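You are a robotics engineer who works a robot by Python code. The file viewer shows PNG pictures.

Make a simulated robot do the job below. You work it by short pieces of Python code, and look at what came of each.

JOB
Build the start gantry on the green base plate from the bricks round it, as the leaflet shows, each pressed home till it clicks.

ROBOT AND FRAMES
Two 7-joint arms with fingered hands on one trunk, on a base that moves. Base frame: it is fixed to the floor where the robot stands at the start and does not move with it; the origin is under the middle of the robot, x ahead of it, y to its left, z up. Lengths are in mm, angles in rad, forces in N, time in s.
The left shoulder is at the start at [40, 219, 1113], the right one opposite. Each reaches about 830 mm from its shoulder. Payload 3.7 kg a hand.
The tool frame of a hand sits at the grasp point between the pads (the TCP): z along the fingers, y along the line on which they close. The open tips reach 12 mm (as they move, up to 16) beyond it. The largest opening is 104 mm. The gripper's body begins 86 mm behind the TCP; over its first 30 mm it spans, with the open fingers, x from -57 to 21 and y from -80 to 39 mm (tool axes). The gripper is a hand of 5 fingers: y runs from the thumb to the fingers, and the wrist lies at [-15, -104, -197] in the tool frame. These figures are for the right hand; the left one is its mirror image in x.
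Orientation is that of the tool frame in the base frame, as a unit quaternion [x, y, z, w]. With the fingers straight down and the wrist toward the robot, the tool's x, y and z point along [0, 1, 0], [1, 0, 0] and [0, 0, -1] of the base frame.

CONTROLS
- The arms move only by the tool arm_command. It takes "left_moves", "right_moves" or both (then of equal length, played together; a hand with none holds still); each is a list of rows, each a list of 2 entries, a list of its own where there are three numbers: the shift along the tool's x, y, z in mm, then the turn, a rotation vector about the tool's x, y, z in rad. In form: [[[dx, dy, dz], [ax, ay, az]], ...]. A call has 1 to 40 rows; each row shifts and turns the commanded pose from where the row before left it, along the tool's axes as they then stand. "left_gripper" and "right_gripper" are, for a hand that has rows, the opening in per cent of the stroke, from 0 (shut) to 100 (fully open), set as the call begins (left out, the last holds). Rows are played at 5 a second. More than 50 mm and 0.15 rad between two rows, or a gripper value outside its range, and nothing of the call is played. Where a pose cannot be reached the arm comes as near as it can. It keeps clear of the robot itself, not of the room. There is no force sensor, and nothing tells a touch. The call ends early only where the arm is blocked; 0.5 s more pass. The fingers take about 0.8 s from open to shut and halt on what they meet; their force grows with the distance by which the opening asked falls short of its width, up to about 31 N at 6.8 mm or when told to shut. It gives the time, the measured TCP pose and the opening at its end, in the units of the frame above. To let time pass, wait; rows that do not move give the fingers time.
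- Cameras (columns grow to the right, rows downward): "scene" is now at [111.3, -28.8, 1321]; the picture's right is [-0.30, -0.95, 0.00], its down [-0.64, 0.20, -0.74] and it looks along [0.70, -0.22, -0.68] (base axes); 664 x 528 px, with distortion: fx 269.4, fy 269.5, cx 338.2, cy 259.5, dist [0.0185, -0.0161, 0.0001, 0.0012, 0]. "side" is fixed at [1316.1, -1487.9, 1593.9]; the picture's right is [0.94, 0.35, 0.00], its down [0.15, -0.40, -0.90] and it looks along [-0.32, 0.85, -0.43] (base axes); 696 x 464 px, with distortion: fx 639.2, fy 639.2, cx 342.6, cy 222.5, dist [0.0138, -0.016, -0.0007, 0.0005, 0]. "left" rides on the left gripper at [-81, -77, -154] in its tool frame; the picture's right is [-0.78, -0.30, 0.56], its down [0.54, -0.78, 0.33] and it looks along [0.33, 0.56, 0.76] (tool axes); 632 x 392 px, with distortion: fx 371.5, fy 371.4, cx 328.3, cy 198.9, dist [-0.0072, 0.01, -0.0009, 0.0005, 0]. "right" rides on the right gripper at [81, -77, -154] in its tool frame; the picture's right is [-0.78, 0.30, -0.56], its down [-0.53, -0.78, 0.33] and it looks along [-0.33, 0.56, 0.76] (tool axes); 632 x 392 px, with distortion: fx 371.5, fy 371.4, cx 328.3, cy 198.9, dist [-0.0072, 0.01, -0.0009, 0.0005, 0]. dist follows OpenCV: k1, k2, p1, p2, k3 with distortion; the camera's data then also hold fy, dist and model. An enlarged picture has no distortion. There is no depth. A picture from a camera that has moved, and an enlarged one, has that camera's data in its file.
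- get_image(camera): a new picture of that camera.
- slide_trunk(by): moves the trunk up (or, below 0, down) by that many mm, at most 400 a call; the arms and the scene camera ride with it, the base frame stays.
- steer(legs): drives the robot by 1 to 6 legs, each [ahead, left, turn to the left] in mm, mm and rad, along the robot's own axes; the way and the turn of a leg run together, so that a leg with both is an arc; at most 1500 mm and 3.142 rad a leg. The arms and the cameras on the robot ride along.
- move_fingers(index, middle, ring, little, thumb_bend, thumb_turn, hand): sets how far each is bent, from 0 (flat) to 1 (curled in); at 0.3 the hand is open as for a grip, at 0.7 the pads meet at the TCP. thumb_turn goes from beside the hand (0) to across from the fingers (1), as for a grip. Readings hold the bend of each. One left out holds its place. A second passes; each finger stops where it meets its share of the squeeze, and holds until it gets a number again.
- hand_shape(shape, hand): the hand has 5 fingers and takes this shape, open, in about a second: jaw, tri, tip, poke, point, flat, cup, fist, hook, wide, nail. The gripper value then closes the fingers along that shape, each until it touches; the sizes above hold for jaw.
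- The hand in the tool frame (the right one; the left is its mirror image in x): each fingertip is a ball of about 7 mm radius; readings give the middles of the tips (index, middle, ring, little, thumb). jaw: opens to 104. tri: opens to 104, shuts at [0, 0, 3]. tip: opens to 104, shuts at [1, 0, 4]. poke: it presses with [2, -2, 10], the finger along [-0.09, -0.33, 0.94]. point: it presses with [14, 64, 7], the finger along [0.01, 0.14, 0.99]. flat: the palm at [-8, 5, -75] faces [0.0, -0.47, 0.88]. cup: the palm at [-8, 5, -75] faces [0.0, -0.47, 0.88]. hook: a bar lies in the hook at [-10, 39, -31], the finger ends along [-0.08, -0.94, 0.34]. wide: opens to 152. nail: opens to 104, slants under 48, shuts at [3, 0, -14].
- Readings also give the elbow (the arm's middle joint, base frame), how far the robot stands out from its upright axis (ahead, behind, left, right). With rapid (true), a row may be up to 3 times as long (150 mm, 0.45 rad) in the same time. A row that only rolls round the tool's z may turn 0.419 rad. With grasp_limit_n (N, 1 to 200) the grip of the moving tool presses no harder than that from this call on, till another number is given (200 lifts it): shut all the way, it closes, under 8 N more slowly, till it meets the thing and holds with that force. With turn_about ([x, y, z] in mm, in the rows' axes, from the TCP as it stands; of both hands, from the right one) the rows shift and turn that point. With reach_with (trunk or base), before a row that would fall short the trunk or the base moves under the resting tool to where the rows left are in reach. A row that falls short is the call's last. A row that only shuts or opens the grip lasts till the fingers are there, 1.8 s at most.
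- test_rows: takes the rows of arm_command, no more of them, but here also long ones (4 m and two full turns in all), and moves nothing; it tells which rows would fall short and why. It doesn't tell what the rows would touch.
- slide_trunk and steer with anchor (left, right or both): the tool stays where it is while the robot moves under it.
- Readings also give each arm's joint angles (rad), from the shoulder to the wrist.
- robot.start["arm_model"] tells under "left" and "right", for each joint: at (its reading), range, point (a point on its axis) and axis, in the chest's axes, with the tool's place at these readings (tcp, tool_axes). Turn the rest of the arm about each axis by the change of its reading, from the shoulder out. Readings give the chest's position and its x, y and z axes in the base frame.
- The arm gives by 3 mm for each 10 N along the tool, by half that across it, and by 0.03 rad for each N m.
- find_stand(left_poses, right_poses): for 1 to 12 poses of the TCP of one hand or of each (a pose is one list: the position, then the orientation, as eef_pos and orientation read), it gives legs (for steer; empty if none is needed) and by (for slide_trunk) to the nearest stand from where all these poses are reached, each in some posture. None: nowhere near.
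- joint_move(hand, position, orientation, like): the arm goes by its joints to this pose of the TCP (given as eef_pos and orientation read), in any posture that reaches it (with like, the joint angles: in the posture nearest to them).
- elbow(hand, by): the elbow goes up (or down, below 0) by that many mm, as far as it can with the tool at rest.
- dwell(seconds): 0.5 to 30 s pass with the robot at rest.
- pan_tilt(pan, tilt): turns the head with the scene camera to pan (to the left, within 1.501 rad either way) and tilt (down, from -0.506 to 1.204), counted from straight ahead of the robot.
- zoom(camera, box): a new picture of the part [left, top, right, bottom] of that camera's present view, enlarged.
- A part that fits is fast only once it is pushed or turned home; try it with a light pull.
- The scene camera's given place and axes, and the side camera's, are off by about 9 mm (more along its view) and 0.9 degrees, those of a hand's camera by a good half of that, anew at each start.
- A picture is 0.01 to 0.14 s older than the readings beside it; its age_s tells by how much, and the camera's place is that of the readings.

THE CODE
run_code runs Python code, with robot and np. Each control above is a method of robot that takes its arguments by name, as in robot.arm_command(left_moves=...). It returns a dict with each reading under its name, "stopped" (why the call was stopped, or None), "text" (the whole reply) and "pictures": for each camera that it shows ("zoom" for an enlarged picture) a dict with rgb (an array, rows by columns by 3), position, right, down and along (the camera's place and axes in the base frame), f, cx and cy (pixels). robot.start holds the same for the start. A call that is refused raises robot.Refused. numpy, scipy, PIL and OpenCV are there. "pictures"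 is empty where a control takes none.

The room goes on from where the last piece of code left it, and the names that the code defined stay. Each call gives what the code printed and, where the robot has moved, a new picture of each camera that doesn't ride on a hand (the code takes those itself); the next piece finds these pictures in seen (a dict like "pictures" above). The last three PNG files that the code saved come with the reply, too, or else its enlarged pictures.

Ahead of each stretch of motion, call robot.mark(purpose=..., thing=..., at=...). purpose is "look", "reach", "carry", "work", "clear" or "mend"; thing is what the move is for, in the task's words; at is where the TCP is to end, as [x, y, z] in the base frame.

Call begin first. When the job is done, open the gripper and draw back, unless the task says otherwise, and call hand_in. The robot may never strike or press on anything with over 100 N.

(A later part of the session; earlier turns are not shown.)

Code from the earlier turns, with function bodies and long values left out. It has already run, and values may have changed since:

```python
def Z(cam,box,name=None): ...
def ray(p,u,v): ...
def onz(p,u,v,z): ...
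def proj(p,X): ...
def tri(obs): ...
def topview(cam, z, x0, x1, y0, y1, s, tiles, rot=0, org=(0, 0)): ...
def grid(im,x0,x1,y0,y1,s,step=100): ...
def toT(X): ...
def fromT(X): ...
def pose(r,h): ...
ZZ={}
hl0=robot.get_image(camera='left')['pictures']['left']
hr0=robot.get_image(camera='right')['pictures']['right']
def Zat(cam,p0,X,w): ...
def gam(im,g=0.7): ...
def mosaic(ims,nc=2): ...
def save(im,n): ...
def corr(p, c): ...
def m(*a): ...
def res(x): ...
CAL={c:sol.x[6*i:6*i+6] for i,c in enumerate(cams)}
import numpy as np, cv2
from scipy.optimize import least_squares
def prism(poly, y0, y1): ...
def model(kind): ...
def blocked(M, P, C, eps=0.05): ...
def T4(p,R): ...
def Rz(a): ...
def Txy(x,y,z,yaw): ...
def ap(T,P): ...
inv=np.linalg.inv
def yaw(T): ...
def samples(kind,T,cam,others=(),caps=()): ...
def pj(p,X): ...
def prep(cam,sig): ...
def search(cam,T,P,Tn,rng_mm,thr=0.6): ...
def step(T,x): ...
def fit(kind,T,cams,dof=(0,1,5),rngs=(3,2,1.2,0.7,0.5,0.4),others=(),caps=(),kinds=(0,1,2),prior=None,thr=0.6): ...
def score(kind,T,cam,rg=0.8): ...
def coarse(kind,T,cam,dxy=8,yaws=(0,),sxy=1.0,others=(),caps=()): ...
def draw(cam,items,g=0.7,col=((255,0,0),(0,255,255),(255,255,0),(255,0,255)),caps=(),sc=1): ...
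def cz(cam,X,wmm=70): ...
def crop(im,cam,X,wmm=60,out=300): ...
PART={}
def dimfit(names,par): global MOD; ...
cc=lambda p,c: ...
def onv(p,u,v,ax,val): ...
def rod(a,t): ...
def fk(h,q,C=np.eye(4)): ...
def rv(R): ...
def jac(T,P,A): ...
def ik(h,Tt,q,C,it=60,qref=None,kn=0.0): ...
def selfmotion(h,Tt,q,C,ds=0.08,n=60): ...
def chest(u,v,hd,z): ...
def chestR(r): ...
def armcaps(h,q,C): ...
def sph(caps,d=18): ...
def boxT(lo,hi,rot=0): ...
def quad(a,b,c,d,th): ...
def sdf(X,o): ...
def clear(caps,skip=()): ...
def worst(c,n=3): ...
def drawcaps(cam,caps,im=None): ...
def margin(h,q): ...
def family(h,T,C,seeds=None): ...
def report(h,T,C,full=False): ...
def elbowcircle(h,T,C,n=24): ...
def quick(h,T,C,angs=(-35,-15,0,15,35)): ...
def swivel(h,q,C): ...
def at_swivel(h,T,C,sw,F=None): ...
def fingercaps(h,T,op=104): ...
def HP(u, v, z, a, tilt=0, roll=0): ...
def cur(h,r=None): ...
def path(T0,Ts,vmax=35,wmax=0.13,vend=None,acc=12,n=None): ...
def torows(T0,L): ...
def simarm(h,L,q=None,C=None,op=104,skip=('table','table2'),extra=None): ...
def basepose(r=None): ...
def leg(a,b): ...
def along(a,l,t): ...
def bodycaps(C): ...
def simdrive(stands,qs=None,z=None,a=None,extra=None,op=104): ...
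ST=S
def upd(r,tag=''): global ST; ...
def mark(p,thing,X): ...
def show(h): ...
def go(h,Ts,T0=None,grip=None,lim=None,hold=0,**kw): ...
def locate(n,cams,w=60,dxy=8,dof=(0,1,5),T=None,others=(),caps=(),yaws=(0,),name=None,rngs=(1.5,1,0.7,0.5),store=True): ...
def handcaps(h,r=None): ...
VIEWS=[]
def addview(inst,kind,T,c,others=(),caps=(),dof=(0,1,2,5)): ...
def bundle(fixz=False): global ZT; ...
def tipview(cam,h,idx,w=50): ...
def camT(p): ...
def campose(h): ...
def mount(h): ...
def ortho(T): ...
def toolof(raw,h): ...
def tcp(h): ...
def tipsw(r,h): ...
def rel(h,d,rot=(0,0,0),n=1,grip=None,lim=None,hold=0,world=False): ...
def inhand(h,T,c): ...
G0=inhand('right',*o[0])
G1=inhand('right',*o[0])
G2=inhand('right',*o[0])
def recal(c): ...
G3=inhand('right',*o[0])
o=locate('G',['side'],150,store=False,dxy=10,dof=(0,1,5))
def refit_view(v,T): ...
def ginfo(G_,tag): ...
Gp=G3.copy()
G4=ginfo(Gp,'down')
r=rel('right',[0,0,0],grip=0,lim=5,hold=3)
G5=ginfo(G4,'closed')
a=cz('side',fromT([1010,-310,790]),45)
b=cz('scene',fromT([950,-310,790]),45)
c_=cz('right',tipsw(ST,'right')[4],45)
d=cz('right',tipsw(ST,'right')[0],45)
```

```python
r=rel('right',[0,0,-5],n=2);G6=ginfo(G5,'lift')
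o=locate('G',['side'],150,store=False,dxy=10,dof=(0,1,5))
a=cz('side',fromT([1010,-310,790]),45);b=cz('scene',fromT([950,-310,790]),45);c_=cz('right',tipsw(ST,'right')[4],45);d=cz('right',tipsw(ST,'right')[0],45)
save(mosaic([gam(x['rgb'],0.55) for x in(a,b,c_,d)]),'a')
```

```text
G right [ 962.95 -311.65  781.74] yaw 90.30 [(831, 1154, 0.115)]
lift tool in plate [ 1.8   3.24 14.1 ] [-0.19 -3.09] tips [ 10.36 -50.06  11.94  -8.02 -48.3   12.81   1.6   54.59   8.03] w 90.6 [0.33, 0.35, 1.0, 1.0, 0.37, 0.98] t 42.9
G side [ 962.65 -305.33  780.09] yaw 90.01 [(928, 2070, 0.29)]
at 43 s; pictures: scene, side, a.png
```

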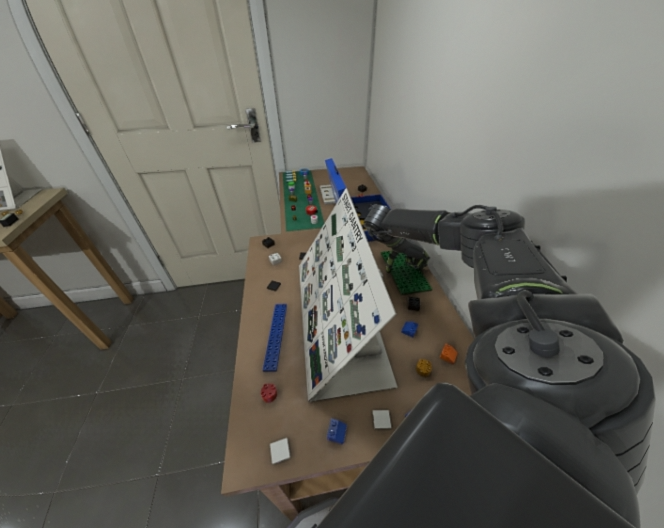

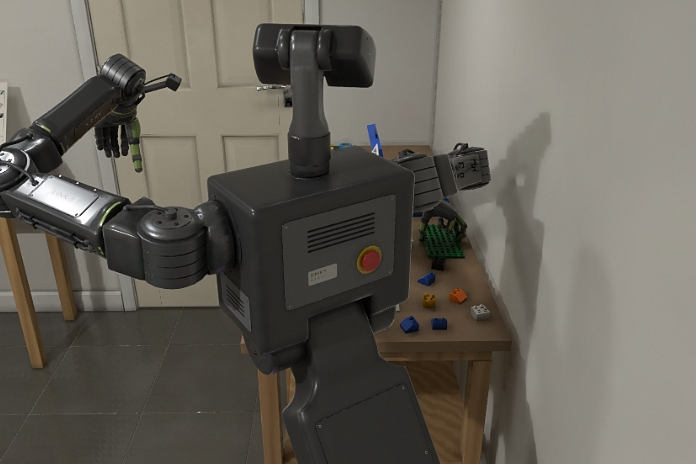

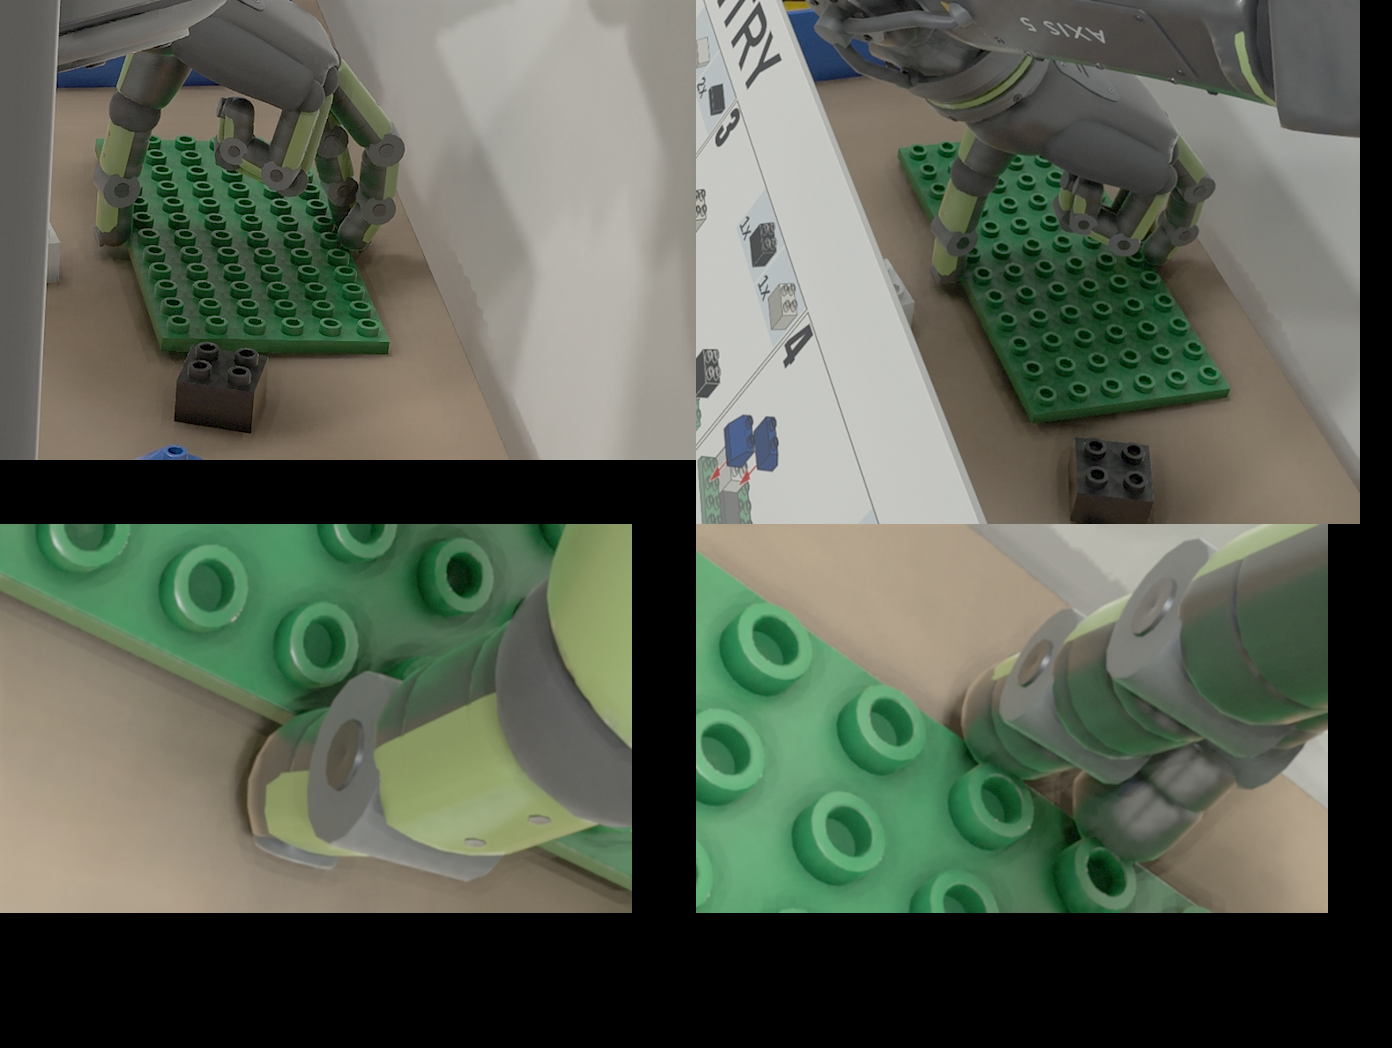

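```python
r=rel('right',[0,0,-5],n=2);G7=ginfo(G6,'lift')
a=cz('side',fromT([1010,-310,790]),45);b=cz('scene',fromT([950,-310,790]),45);c_=cz('right',tipsw(ST,'right')[4],45);d=cz('right',tipsw(ST,'right')[0],45)
save(mosaic([gam(x['rgb'],0.55) for x in(a,b,c_,d)]),'a')
```

```text
G right [ 965.   -309.97  784.92] yaw 89.99 [(326, 1144, 0.256)]
lift tool in plate [ 1.51  5.74 16.21] [-0.05 -2.81] tips [ 10.19 -46.35  13.16  -7.18 -43.24  14.43   2.59  54.52  10.81] w 88.2 [0.34, 0.38, 1.0, 1.0, 0.38, 0.98] t 43.7
at 44 s; pictures: scene, side, a.png
```

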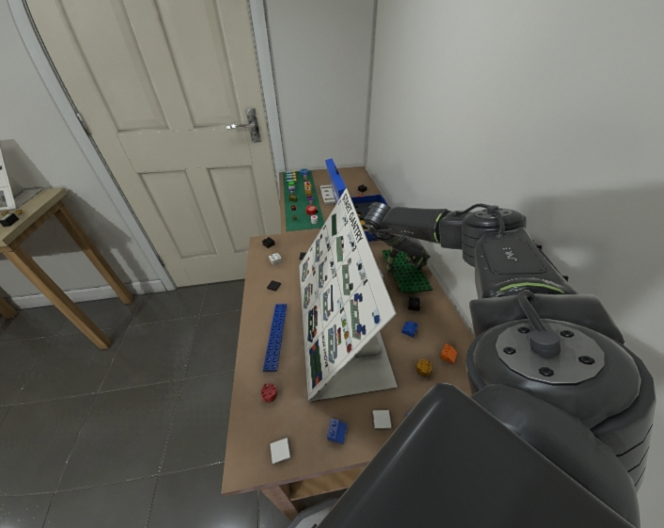

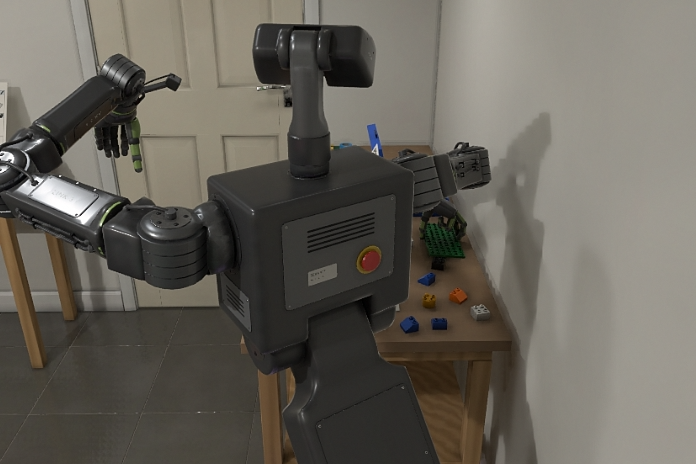

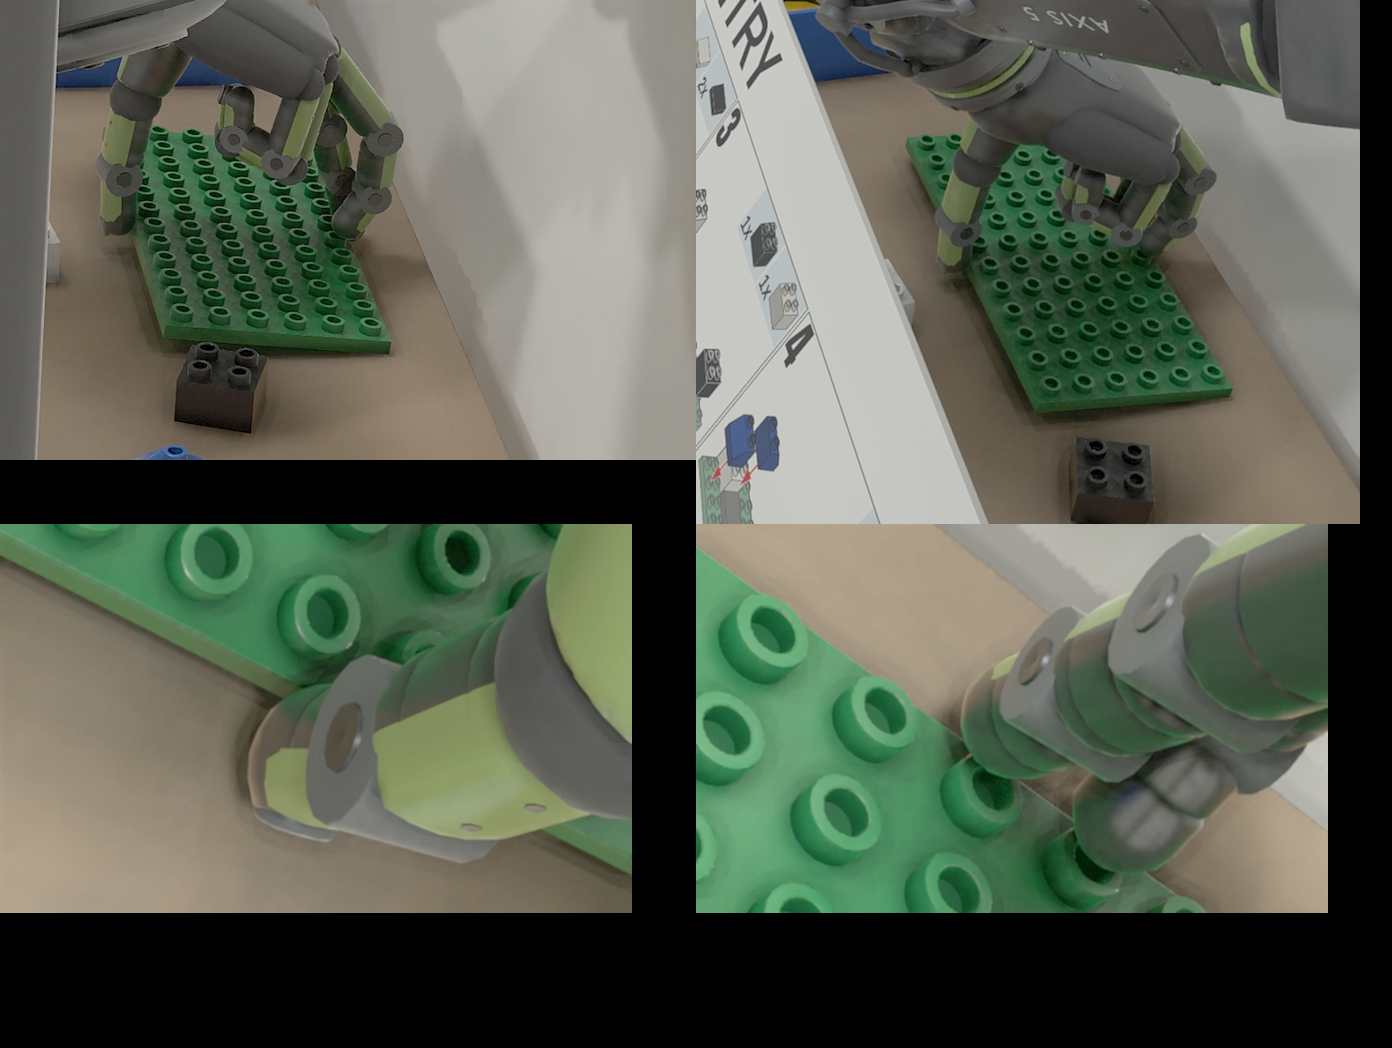

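```python
Tt=tcp('right');Ti=inv(Tt)
for n,pa,pb in [('midPIP',(391,139),(1205-696,181)),('midDIP',(377,200),(1187-696,228)),('midtip',(348,222),(1154-696,243)),('thIP',(122,178),(963-696,234)),('thMCP',(133,102),(982-696,160)),('thtip',(117,220),(952-696,259))]:
    X,e=tri([(a,)+pa,(b,)+pb]);print(n,ap(Ti,X),np.round(e,1))
print(ST['right_fingertips'])
for h in('left','right'):
    z=cc(ZZ['side',h],'side');Tt0=toolof(hl0 if h=='left' else hr0,h);s=1 if h=='right' else -1
    def onx(u,v,x):
        o=ap(inv(Tt0),z['position']);d=Tt0[:3,:3].T@ray(z,u,v);return o+d*(x-o[0])/d[0]
    if h=='left': print('left jaw: index MCP,PIP,DIP',onx(345,55,-15),onx(372,172,-18),onx(396,232,-14),'thumb IP',onx(158,187,-8))
    else: print('right jaw: middle PIP?',onx(1157-696,141,-20),onx(1170-696,217,-19),'thumb IP',onx(877-696,145,-8))
```

```text
midPIP [-13.36  64.36 -38.18] [0.6 0.6]
midDIP [-14.91  60.12 -10.12] [1. 1.]
midtip [-7.25 49.65  4.28] [0.8 0.8]
thIP [ -4.9  -49.72 -18.53] [0.4 0.4]
thMCP [  6.86 -42.34 -51.03] [3.1 3.1]
thtip [  4.14 -49.53   6.19] [0.7 0.7]
[[9.1, 51.8, 5.6], [-8.3, 48.9, 4.2], [-24.8, -4.5, -64.4], [-36.1, -5.8, -69.2], [0.7, -49.0, 3.0]]
left jaw: index MCP,PIP,DIP [-15.    31.79 -82.2 ] [-18.    43.37 -37.48] [-14.    51.26 -12.98] thumb IP [ -8.   -56.1  -18.97]
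right jaw: middle PIP? [-20.    66.78 -39.42] [-19.    68.54 -12.88] thumb IP [ -8.   -50.14 -18.43]
at 44 s; pictures: none, as the robot has not moved
```

```python
r=rel('right',[0,0,8],n=2)
r=rel('right',[0,0,0],grip=100)
Tn=tcp('right');way=[HP(955,-303,812,0,0,3)]
print(simarm('right',path(Tn,way)))
r=go('right',way,T0=Tn,vmax=14,acc=8)
r=upd(robot.hand_shape(shape='nail',hand='right'));print(r['right_fingertips'],r['right_gripper_width'],r['right_bend'])
r=rel('right',[0,0,0],grip=42,hold=1);print(r['right_fingertips'],r['right_gripper_width'],r['right_bend']);show('right')
o=locate('G',['side'],150,store=False,dxy=10,dof=(0,1,5))
Tp=tipsw(ST,'right')
a=cz('side',Tp[[0,4]].mean(0),45);b=cz('scene',Tp[[0,4]].mean(0),45);c_=cz('right',Tp[4],45);d=cz('right',Tp[0],45)
ims=[]
for x in(a,b,c_,d):
    im=gam(x['rgb'],0.55).copy()
    for t in Tp[[0,4]]:
        q=pj(x,t);cv2.circle(im,(int(q[0]),int(q[1])),int(7*x['f']/((t-x['position'])@x['along'])),(255,0,0),1)
    ims.append(im)
save(mosaic(ims),'a')
```

```text
{'q': array([ 1.11,  1.14, -1.42,  1.04, -2.13,  1.53, -1.04]), 'err': np.float64(0.0), 'margin': np.float64(0.47), 'sw': 8, 'worst': [(24, 'leaf', 'wr', 0), (25, 'wall', 'fing', 0), (44, 'supL', 'wr', 0)]}
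[[1.1, 59.4, 1.4], [-8.4, -3.1, -45.3], [-25.1, -7.5, -54.6], [-36.6, -7.9, -62.3], [0.1, -59.3, 2.1]] 91.5 [0.31, 0.92, 0.95, 0.96, 0.33, 0.97]
[[0.1, 28.5, -14.0], [-8.0, -2.7, -47.6], [-25.1, -7.5, -54.6], [-37.0, -7.6, -61.7], [1.3, -29.6, -14.6]] 43.5 [0.62, 0.93, 0.95, 0.96, 0.4, 1.0]
right tcp [ 954.91 -305.26  811.1 ] ypr [-0.07  3.02  0.2 ] w 43.5 elbow [ 965.08 -580.87 1108.7 ] q [ 1.11  1.16 -1.42  1.08 -2.13  1.53 -1.02] chest [ 624.29 -985.29  121.3 ] 1171.1 t 50.4
G side [ 959.84 -309.61  780.09] yaw 89.19 [(1860, 2069, 0.098)]
at 50 s; pictures: scene, side, a.png
```

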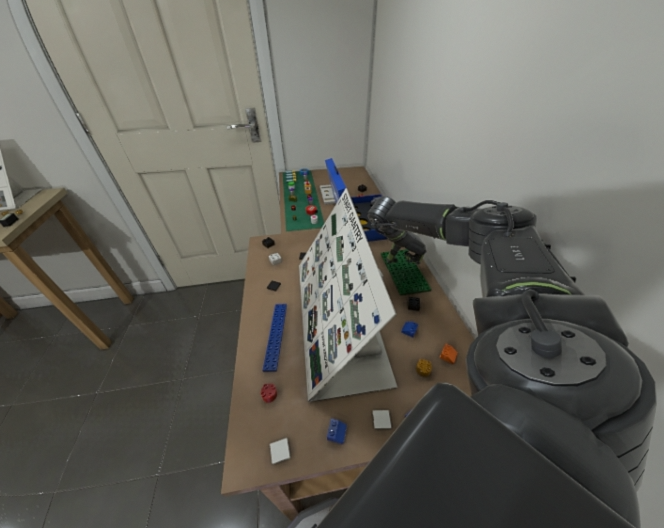

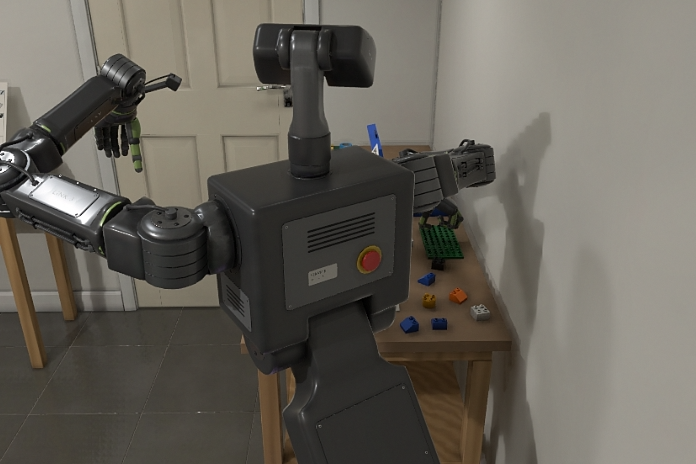

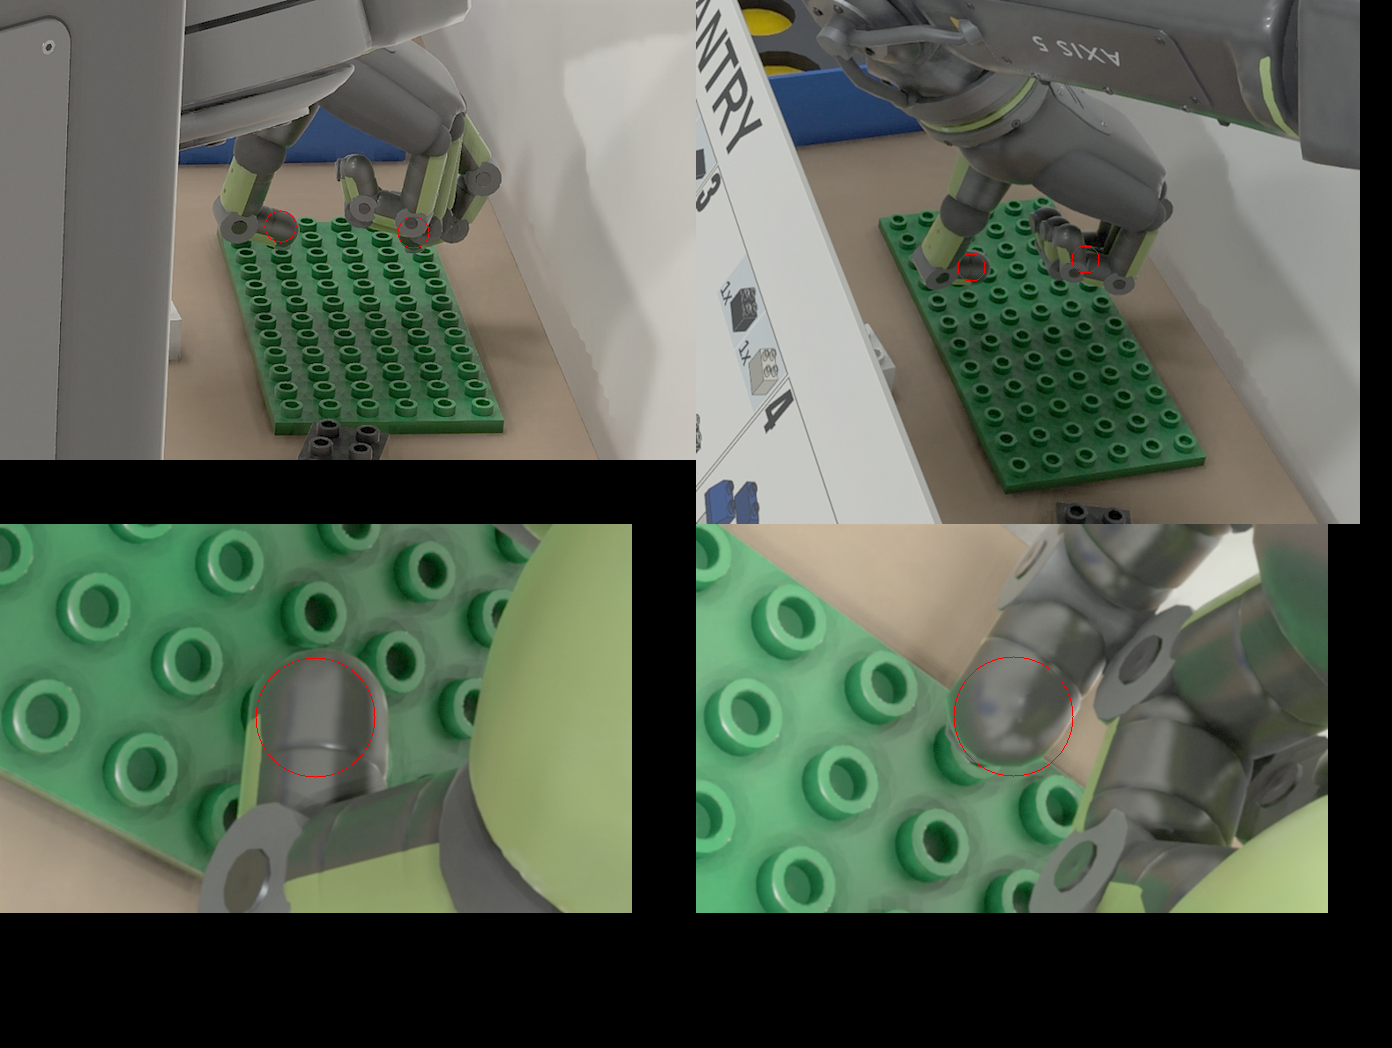

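```python
r=upd(robot.hand_shape(shape='tip',hand='right'));print(r['right_fingertips'],r['right_gripper_width'],r['right_bend'])
Gp=inv(tcp('right'))@o[0][0];G8=ginfo(Gp,'hover')
f=np.array(ST['right_fingertips'])[[0,4]]
def pinchpose(f,A,B,up=np.array([0,0,1.])):
    # tool pose that puts the midpoint of tips f[0], f[1] on the midpoint of A,B, their line along A-B, z as near as can be to -up
    def fr(d,z):
        y=d/np.linalg.norm(d);z=z-(z@y)*y;z/=np.linalg.norm(z);return np.stack([np.cross(y,z),y,z],1)
    R=fr(np.array(A,float)-B,-up)@fr(f[0]-f[1],np.array([0,0,1.])).T
    return T4((np.array(A,float)+B)/2-R@f.mean(0),R)
Tgp=pinchpose(f,[0,-58.5,5.0],np.array([0,60,6.8]));print(Tgp[:3])
Tn=tcp('right');Pw=Tn@G8;Tg=Pw@Tgp;Tm=Tg.copy();Tm[2,3]+=12
print(simarm('right',path(Tn,[Tm,Tg],vmax=10)))
r=go('right',[Tm,Tg],T0=Tn,vmax=10,acc=5);G9=ginfo(inv(Tgp),'down')
a=cz('side',fromT([1010,-310,790]),45);b=cz('scene',fromT([950,-310,790]),45);c_=cz('right',tipsw(ST,'right')[4],45);d=cz('right',tipsw(ST,'right')[0],45)
save(mosaic([gam(x['rgb'],0.55) for x in(a,b,c_,d)]),'a')
```

```text
[[0.3, 58.1, 3.1], [-8.0, -2.7, -47.6], [-25.1, -7.5, -54.6], [-37.0, -7.6, -61.7], [0.7, -57.8, 1.8]] 93.6 [0.31, 0.93, 0.95, 0.96, 0.34, 0.97]
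G right [ 960.62 -310.09  779.87] yaw 89.04 [(950, 1324, 0.096)]
hover tool in plate [ 5.4   5.22 31.63] [0.34 2.95] tips [  6.53 -52.63  25.56  -2.92   5.36  79.26   5.3   63.04  32.81] w 93.6 [0.31, 0.93, 0.95, 0.96, 0.34, 0.97] t 51.3
[[ 1.    0.    0.   -0.5 ]
 [ 0.   -1.    0.    0.89]
 [ 0.   -0.   -1.    8.35]]
{'q': array([ 1.07,  1.11, -1.44,  1.02, -2.16,  1.51, -0.99]), 'err': np.float64(0.0), 'margin': np.float64(0.46), 'sw': 11, 'worst': [(24, 'leaf', 'wr', 0), (24, 'wall', 'fing', 0), (39, 'supL', 'wr', 2)]}
G right [ 960.48 -310.48  780.53] yaw 89.13 [(862, 1228, 0.095)]
down tool in plate [-0.53  1.89  9.75] [0.06 0.17] tips [ -0.35 -55.1    6.58  -8.6    4.38  57.35  -1.43  61.09   7.72] w 96.5 [0.31, 0.93, 0.95, 0.96, 0.34, 0.97] t 52.5
at 53 s; pictures: scene, side, a.png
```

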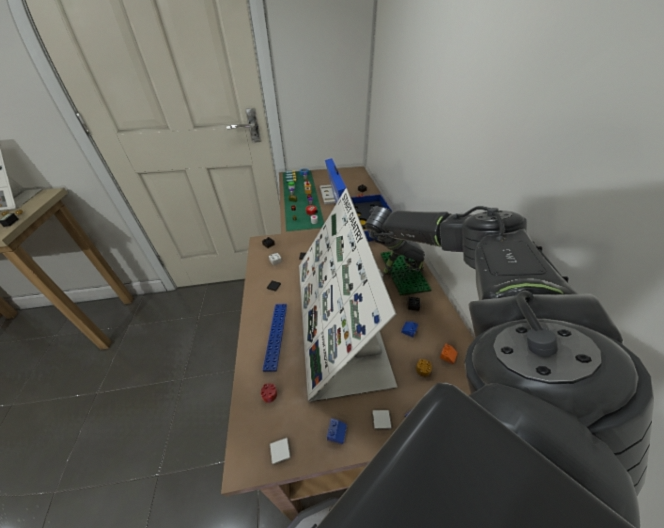

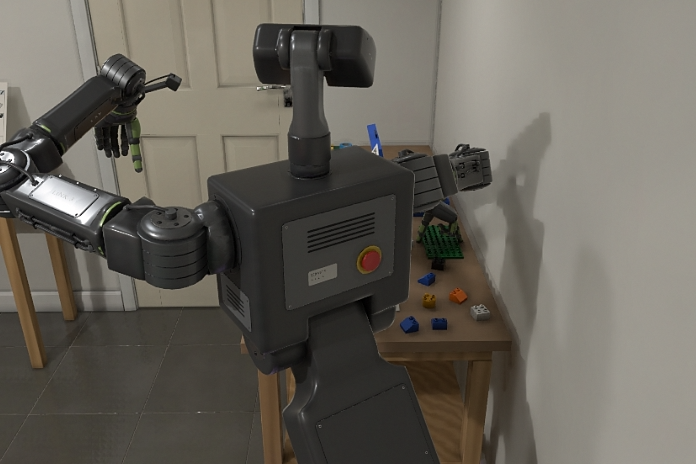

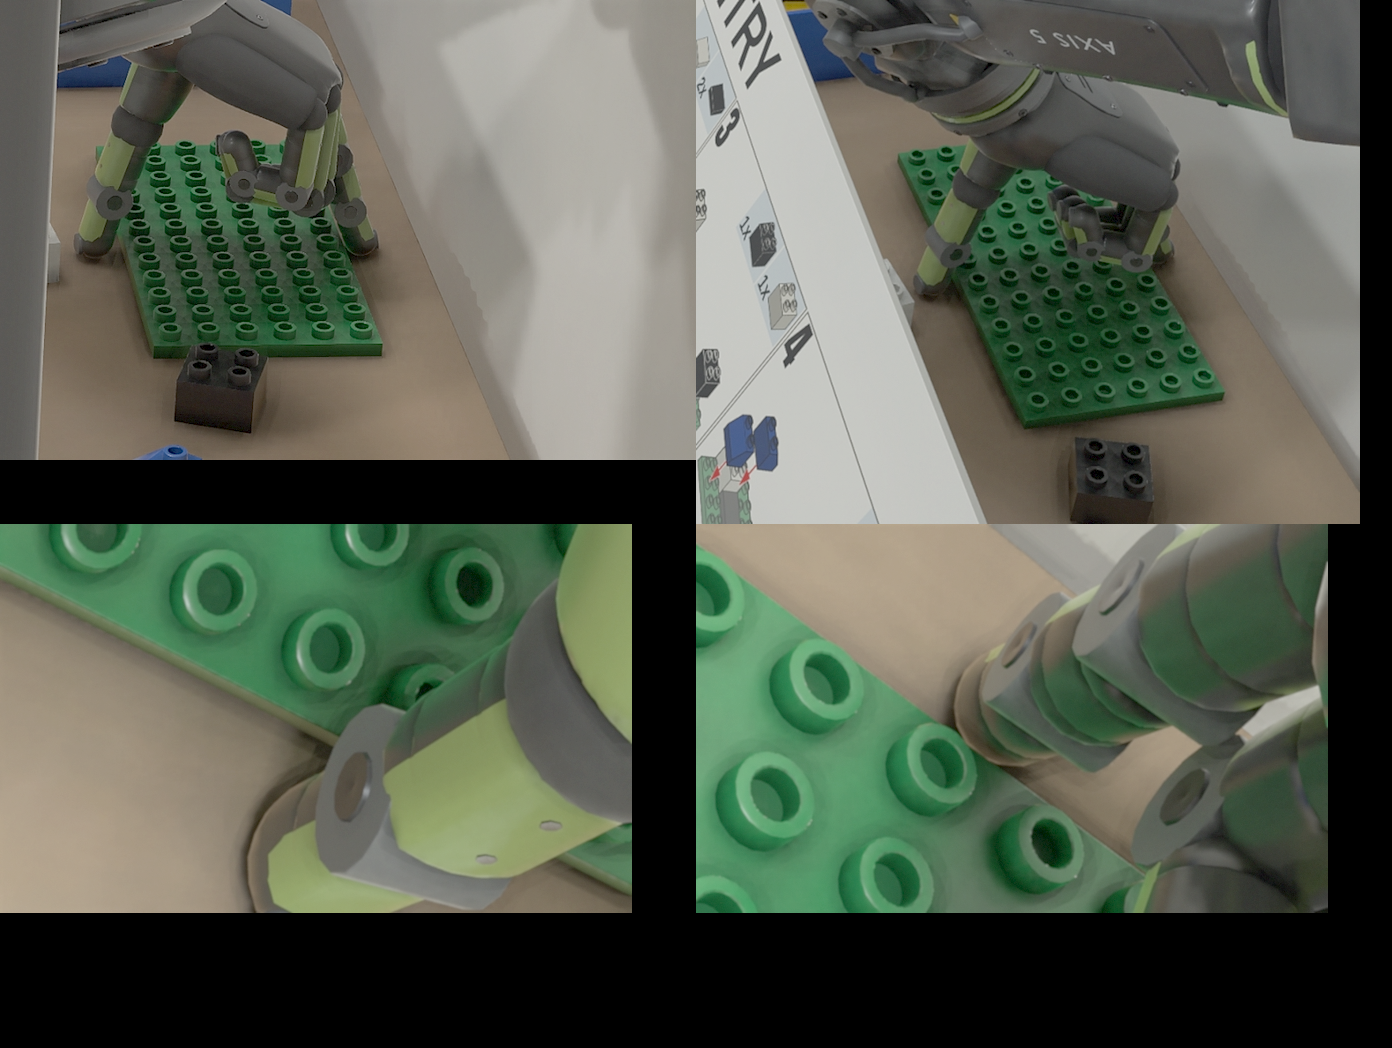

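```python
def ginfo(G_,tag,dxy=6):
    o=locate('G',['right'],130,T=tcp('right')@G_,caps=handcaps('right'),dof=range(6),store=False,dxy=dxy,rngs=(3,2,1.5,1,0.7,0.5));G=inhand('right',*o[0])
    print(tag,'tool in plate',inv(G)[:3,3],np.degrees(G[2,:2]),'tips',ap(inv(G),np.array(ST['right_fingertips'])[[0,4]]).ravel(),'w',ST['right_gripper_width'],ST['right_bend'],'t',ST['t']);return G
def four():
    Tt=tcp('right')[:3,3]
    a=cz('side',Tt,45);b=cz('scene',Tt,45);c_=cz('right',tipsw(ST,'right')[4],45);d=cz('right',tipsw(ST,'right')[0],45)
    save(mosaic([gam(x['rgb'],0.55) for x in(a,b,c_,d)]),'a')
r=rel('right',[0,0,0],grip=0,lim=7,hold=2);G10=ginfo(G9,'closed')
mark('carry','green base plate',HP(520,-245,790,0)[:3,3])
r=rel('right',[0,0,-7],n=2);G11=ginfo(G10,'lift');four()
```

```text
G right [ 961.42 -310.7   780.47] yaw 89.08 [(834, 1183, 0.094)]
closed tool in plate [-0.22  2.13 10.48] [0.13 0.22] tips [  0.82 -52.25   6.57   0.68  54.15   7.28] w 91.5 [0.33, 0.96, 0.98, 0.98, 0.36, 0.98] t 54.3
G right [ 961.33 -310.69  784.26] yaw 89.27 [(813, 1171, 0.108)]
lift tool in plate [-0.18  2.27 10.91] [ 0.54 -0.26] tips [  0.85 -52.14   7.47   0.77  54.26   7.28] w 91.4 [0.33, 1.0, 1.0, 1.0, 0.36, 0.98] t 55.2
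at 55 s; pictures: scene, side, a.png
```

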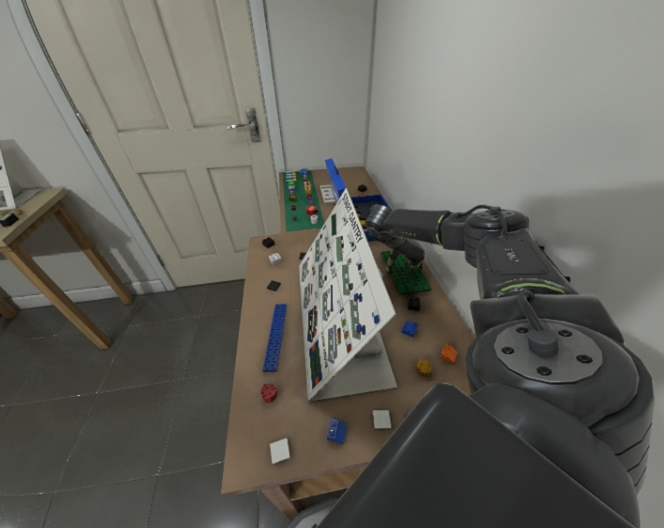

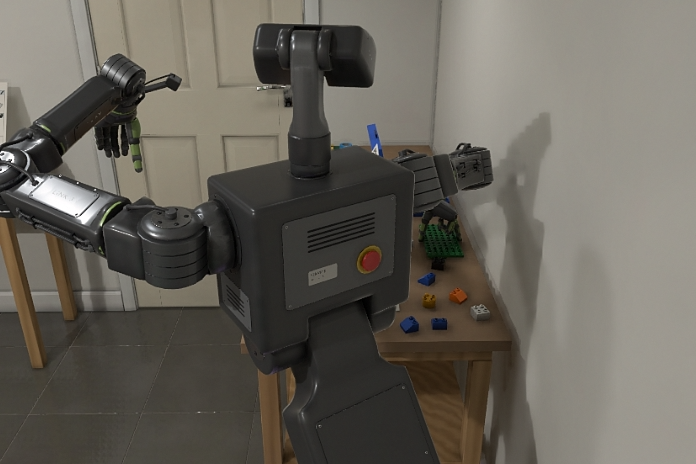

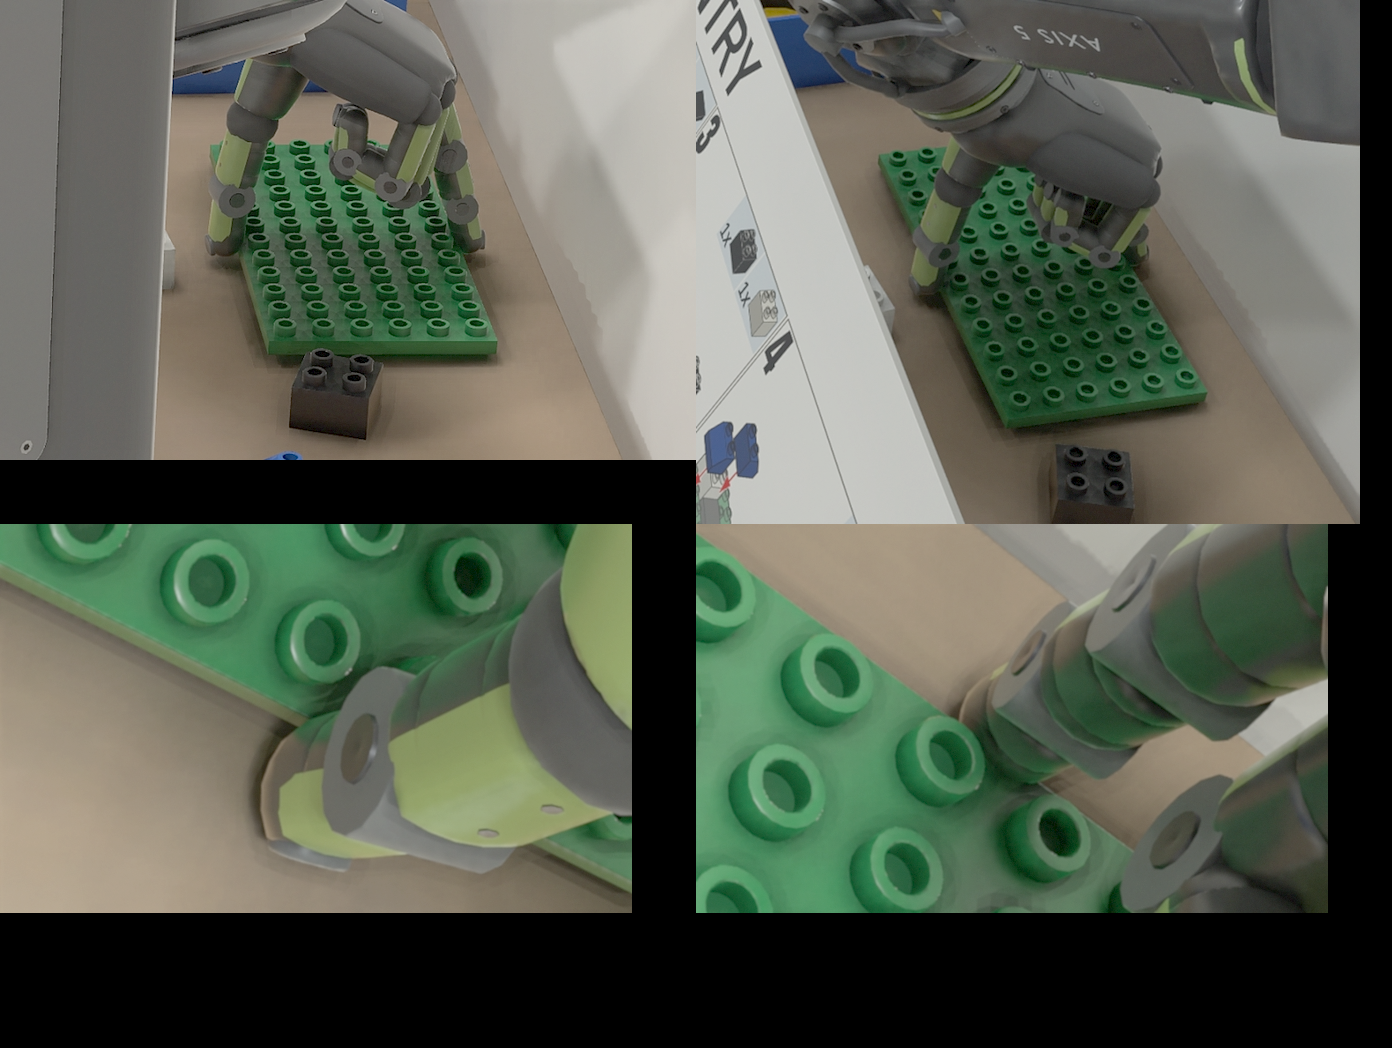

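```python
G12=ginfo(G11,'again')
Tn=tcp('right');way=[HP(957,-304,825,-0.9,0,2)];print(simarm('right',path(Tn,way)))
r=go('right',way,T0=Tn,vmax=8,acc=4);G13=ginfo(G12,'up');four()
```

```text
G right [ 961.33 -310.69  784.24] yaw 89.27 [(817, 1170, 0.107)]
again tool in plate [-0.18  2.28 10.93] [ 0.53 -0.26] tips [  0.85 -52.13   7.48   0.77  54.27   7.3 ] w 91.4 [0.33, 1.0, 1.0, 1.0, 0.36, 0.98] t 55.2
{'q': array([ 1.14,  1.15, -1.41,  1.06, -2.15,  1.58, -1.03]), 'err': np.float64(0.0), 'margin': np.float64(0.43), 'sw': 7, 'worst': [(22, 'leaf', 'wr', 1), (24, 'wall', 'fing', 0), (46, 'supL', 'wr', 0)]}
G right [ 959.97 -303.4   814.66] yaw 88.65 [(818, 1179, 0.1)]
up tool in plate [-0.16  2.28 10.94] [ 0.27 -0.3 ] tips [  0.88 -52.13   7.53   0.75  54.27   7.26] w 91.4 [0.33, 1.0, 1.0, 1.0, 0.36, 0.98] t 56.6
at 57 s; pictures: scene, side, a.png
```

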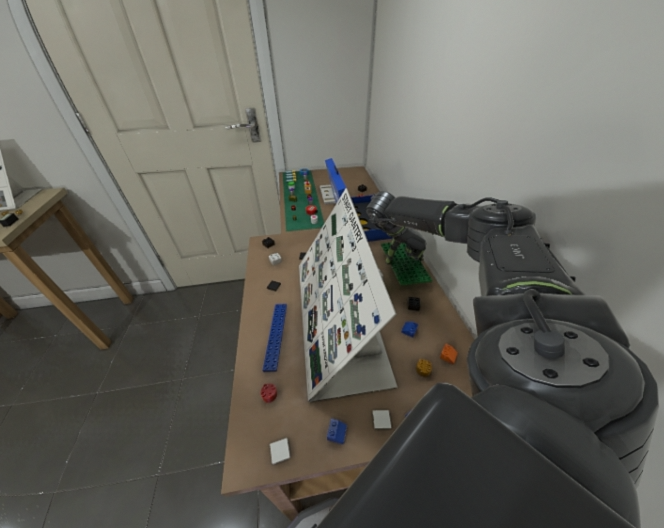

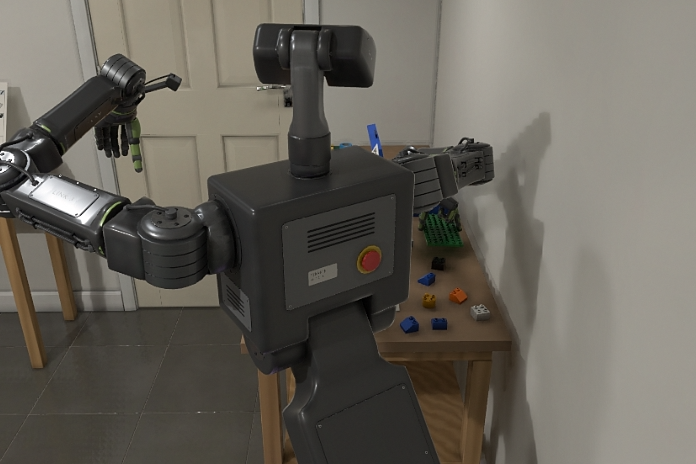

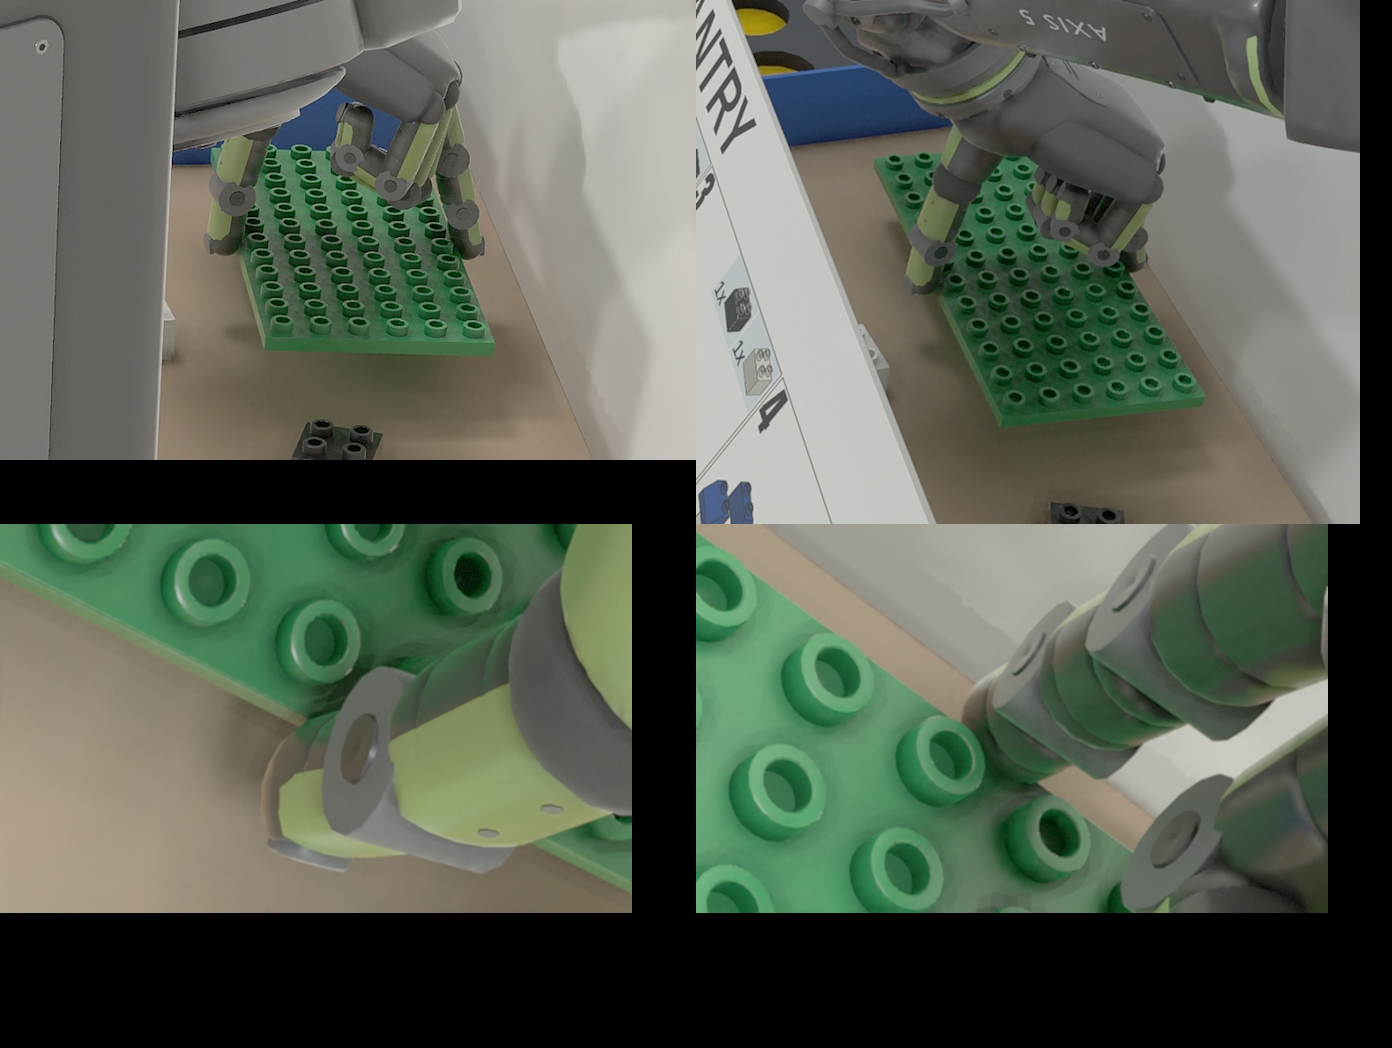

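```python
def platecaps(T):
    return [('plate',ap(T,[-92,y,7]),ap(T,[92,y,7]),6) for y in(-44,-15,15,44)]
Tn=tcp('right')
way1=[HP(942,-277,885,-0.9,0,8),HP(928,-272,980,0,0,7),HP(915,-275,1040,3,0,3)]
L=path(Tn,way1,vmax=22,acc=5);s1=simarm('right',L,extra=platecaps);print(len(L),s1)
C2=chestR(ST).copy();C2[2,3]+=58;T2=way1[-1].copy();T2[2,3]+=58
way2=[HP(800,-255,1098,25),HP(660,-300,1098,65),HP(590,-400,1098,100)]
L=path(T2,way2,vmax=22,wmax=0.09,acc=5);s2=simarm('right',L,s1['q'],C2,extra=platecaps);print(len(L),s2)
rel_=ap(inv(C2),way2[-1][:3,3]);print(rel_)
stands=[(470,-1050,100),(230,-900,55),(130,-560,20),(110,-330,0)]
legs,w=simdrive(stands,{'left':np.array(ST['left_joint angles']),'right':s2['q']},C2[2,3],extra=lambda h,T:platecaps(T) if h=='right' else []);print(legs,w)
a=basepose()
for l in legs:
    for t in(0.5,1): p=along(a,l,t);print(p*[1,1,57.3],toT(ap(chest(*p,C2[2,3]),rel_)))
    a=along(a,l,1)
```

```text
14 {'q': array([ 1.62,  1.09, -1.37,  1.04, -2.27,  1.99, -1.33]), 'err': np.float64(2.4), 'margin': np.float64(0.02), 'sw': -12, 'worst': [(20, 'leaf', 'wr', 1), (26, 'wall', 'fing', 0), (51, 'case', 'plate', 3)]}
24 {'q': array([ 1.58,  0.98, -1.35,  1.92, -2.11,  1.59, -1.9 ]), 'err': np.float64(0.5), 'margin': np.float64(0.02), 'sw': -8, 'worst': [(38, 'leaf', 'plate', 5), (53, 'wall', 'elb', 0), (85, 'lid', 'plate', 6)]}
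[ 517.58 -274.66 -128.12]
[[-6.901329559291204, 168.29000250799044, -0.3716430630025027], [96.97213322551981, 273.7591118302508, -0.7853981633974483], [129.64999149328392, 335.8132635153824, -0.6108652381980153], [20.346064683704757, 231.1505017938843, -0.3490658503988659]] [(18, 'legFR', 'base', 0.0), (40, 'leaf', 'r_plate', 2.92), (77, 'wall', 'r_elb', 0.29), (119, 'shelf', 'knee', 0.0), (137, 'supR', 'r_plate', 3.12)]
[  550.13 -1024.47   110.65] [ 624.65 -443.28 1099.68]
[  470.   -1050.     100.01] [ 650.61 -492.58 1099.68]
[ 335.08 -998.87   77.51] [ 715.26 -553.   1099.68]
[ 230. -900.   55.] [ 751.87 -633.56 1099.68]
[ 153.83 -737.7    37.5 ] [ 731.67 -640.52 1099.68]
[ 130. -560.   20.] [ 710.31 -641.08 1099.68]
[ 109.94 -445.87   10.  ] [ 667.35 -626.49 1099.68]
[ 110. -330.    0.] [ 627.58 -604.66 1099.68]
at 57 s; pictures: none, as the robot has not moved
```

```python
way1=[HP(942,-277,885,-0.9,0,8),HP(926,-272,975,2,0,6)]
L=path(Tn,way1,vmax=22,acc=5);s1=simarm('right',L,extra=platecaps);print(len(L),s1)
T2=way1[-1].copy();T2[2,3]+=58
way2=[HP(905,-250,1075,22,0,2),HP(820,-240,1098,45),HP(670,-300,1098,75),HP(590,-400,1098,100)]
L=path(T2,way2,vmax=24,wmax=0.09,acc=5);s2=simarm('right',L,s1['q'],C2,extra=platecaps);print(len(L),s2)
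assert s1['worst'][0][0]>15 and s2['worst'][0][0]>15 and s2['margin']>0.05 and s1['margin']>0.05
r=go('right',way1,T0=Tn,vmax=22,acc=5);G14=ginfo(G13,'up')
r=upd(robot.slide_trunk(by=58));G15=ginfo(G14,'trunk');show('right')
if abs(G15[2,3]-G13[2,3])<0.4:
    r=go('right',way2,T0=tcp('right'),vmax=24,wmax=0.09,acc=5);G16=ginfo(G15,'swing');show('right')
```

```text
11 {'q': array([ 1.47,  1.12, -1.34,  1.02, -2.2 ,  1.85, -1.27]), 'err': np.float64(0.0), 'margin': np.float64(0.16), 'sw': -8, 'worst': [(20, 'leaf', 'wr', 1), (25, 'wall', 'fing', 0), (51, 'case', 'plate', 3)]}
25 {'q': array([ 1.56,  0.98, -1.34,  1.92, -2.12,  1.6 , -1.9 ]), 'err': np.float64(0.0), 'margin': np.float64(0.16), 'sw': -8, 'worst': [(36, 'leaf', 'plate', 8), (42, 'wall', 'elb', 0), (76, 'lid', 'plate', 4)]}
G right [ 928.12 -273.3   962.79] yaw 91.32 [(803, 1185, 0.109)]
up tool in plate [-0.16  2.43 10.78] [0.4  0.04] tips [ -0.45 -52.27   6.44   0.71  54.45   7.42] w 90.2 [0.34, 1.0, 1.0, 1.0, 0.36, 0.98] t 59.2
G right [ 926.57 -272.46 1018.51] yaw 91.33 [(789, 1191, 0.107)]
trunk tool in plate [-0.18  2.44 10.82] [0.41 0.03] tips [ -0.48 -52.26   6.49   0.69  54.46   7.46] w 90.2 [0.34, 1.0, 1.0, 1.0, 0.36, 0.98] t 60.4
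right tcp [ 926.48 -273.37 1028.2 ] ypr [ 1.86  6.08 -0.08] w 90.2 elbow [ 951.79 -566.35 1218.2 ] q [ 1.48  1.14 -1.37  1.05 -2.17  1.84 -1.24] chest [ 624.39 -984.03  121.3 ] 1226.8 t 60.4
G right [ 594.73 -399.4  1088.83] yaw -170.20 [(176, 1114, 0.281)]
swing tool in plate [ 2.89 -0.31 10.52] [1.31 3.06] tips [  2.72 -44.81   1.72   2.68  43.58   9.95] w 82.4 [0.37, 0.94, 0.96, 0.96, 0.43, 0.99] t 65.9
right tcp [ 589.44 -400.56 1098.2 ] ypr [100.07   0.11   0.03] w 82.4 elbow [ 909.58 -543.18 1233.4 ] q [ 1.57  0.99 -1.33  1.93 -2.11  1.6  -1.9 ] chest [ 623.11 -985.01  121.3 ] 1227.6 t 65.9
at 67 s; pictures: scene, side, 457_zoom.png, 461_zoom.png, 466_zoom.png
```

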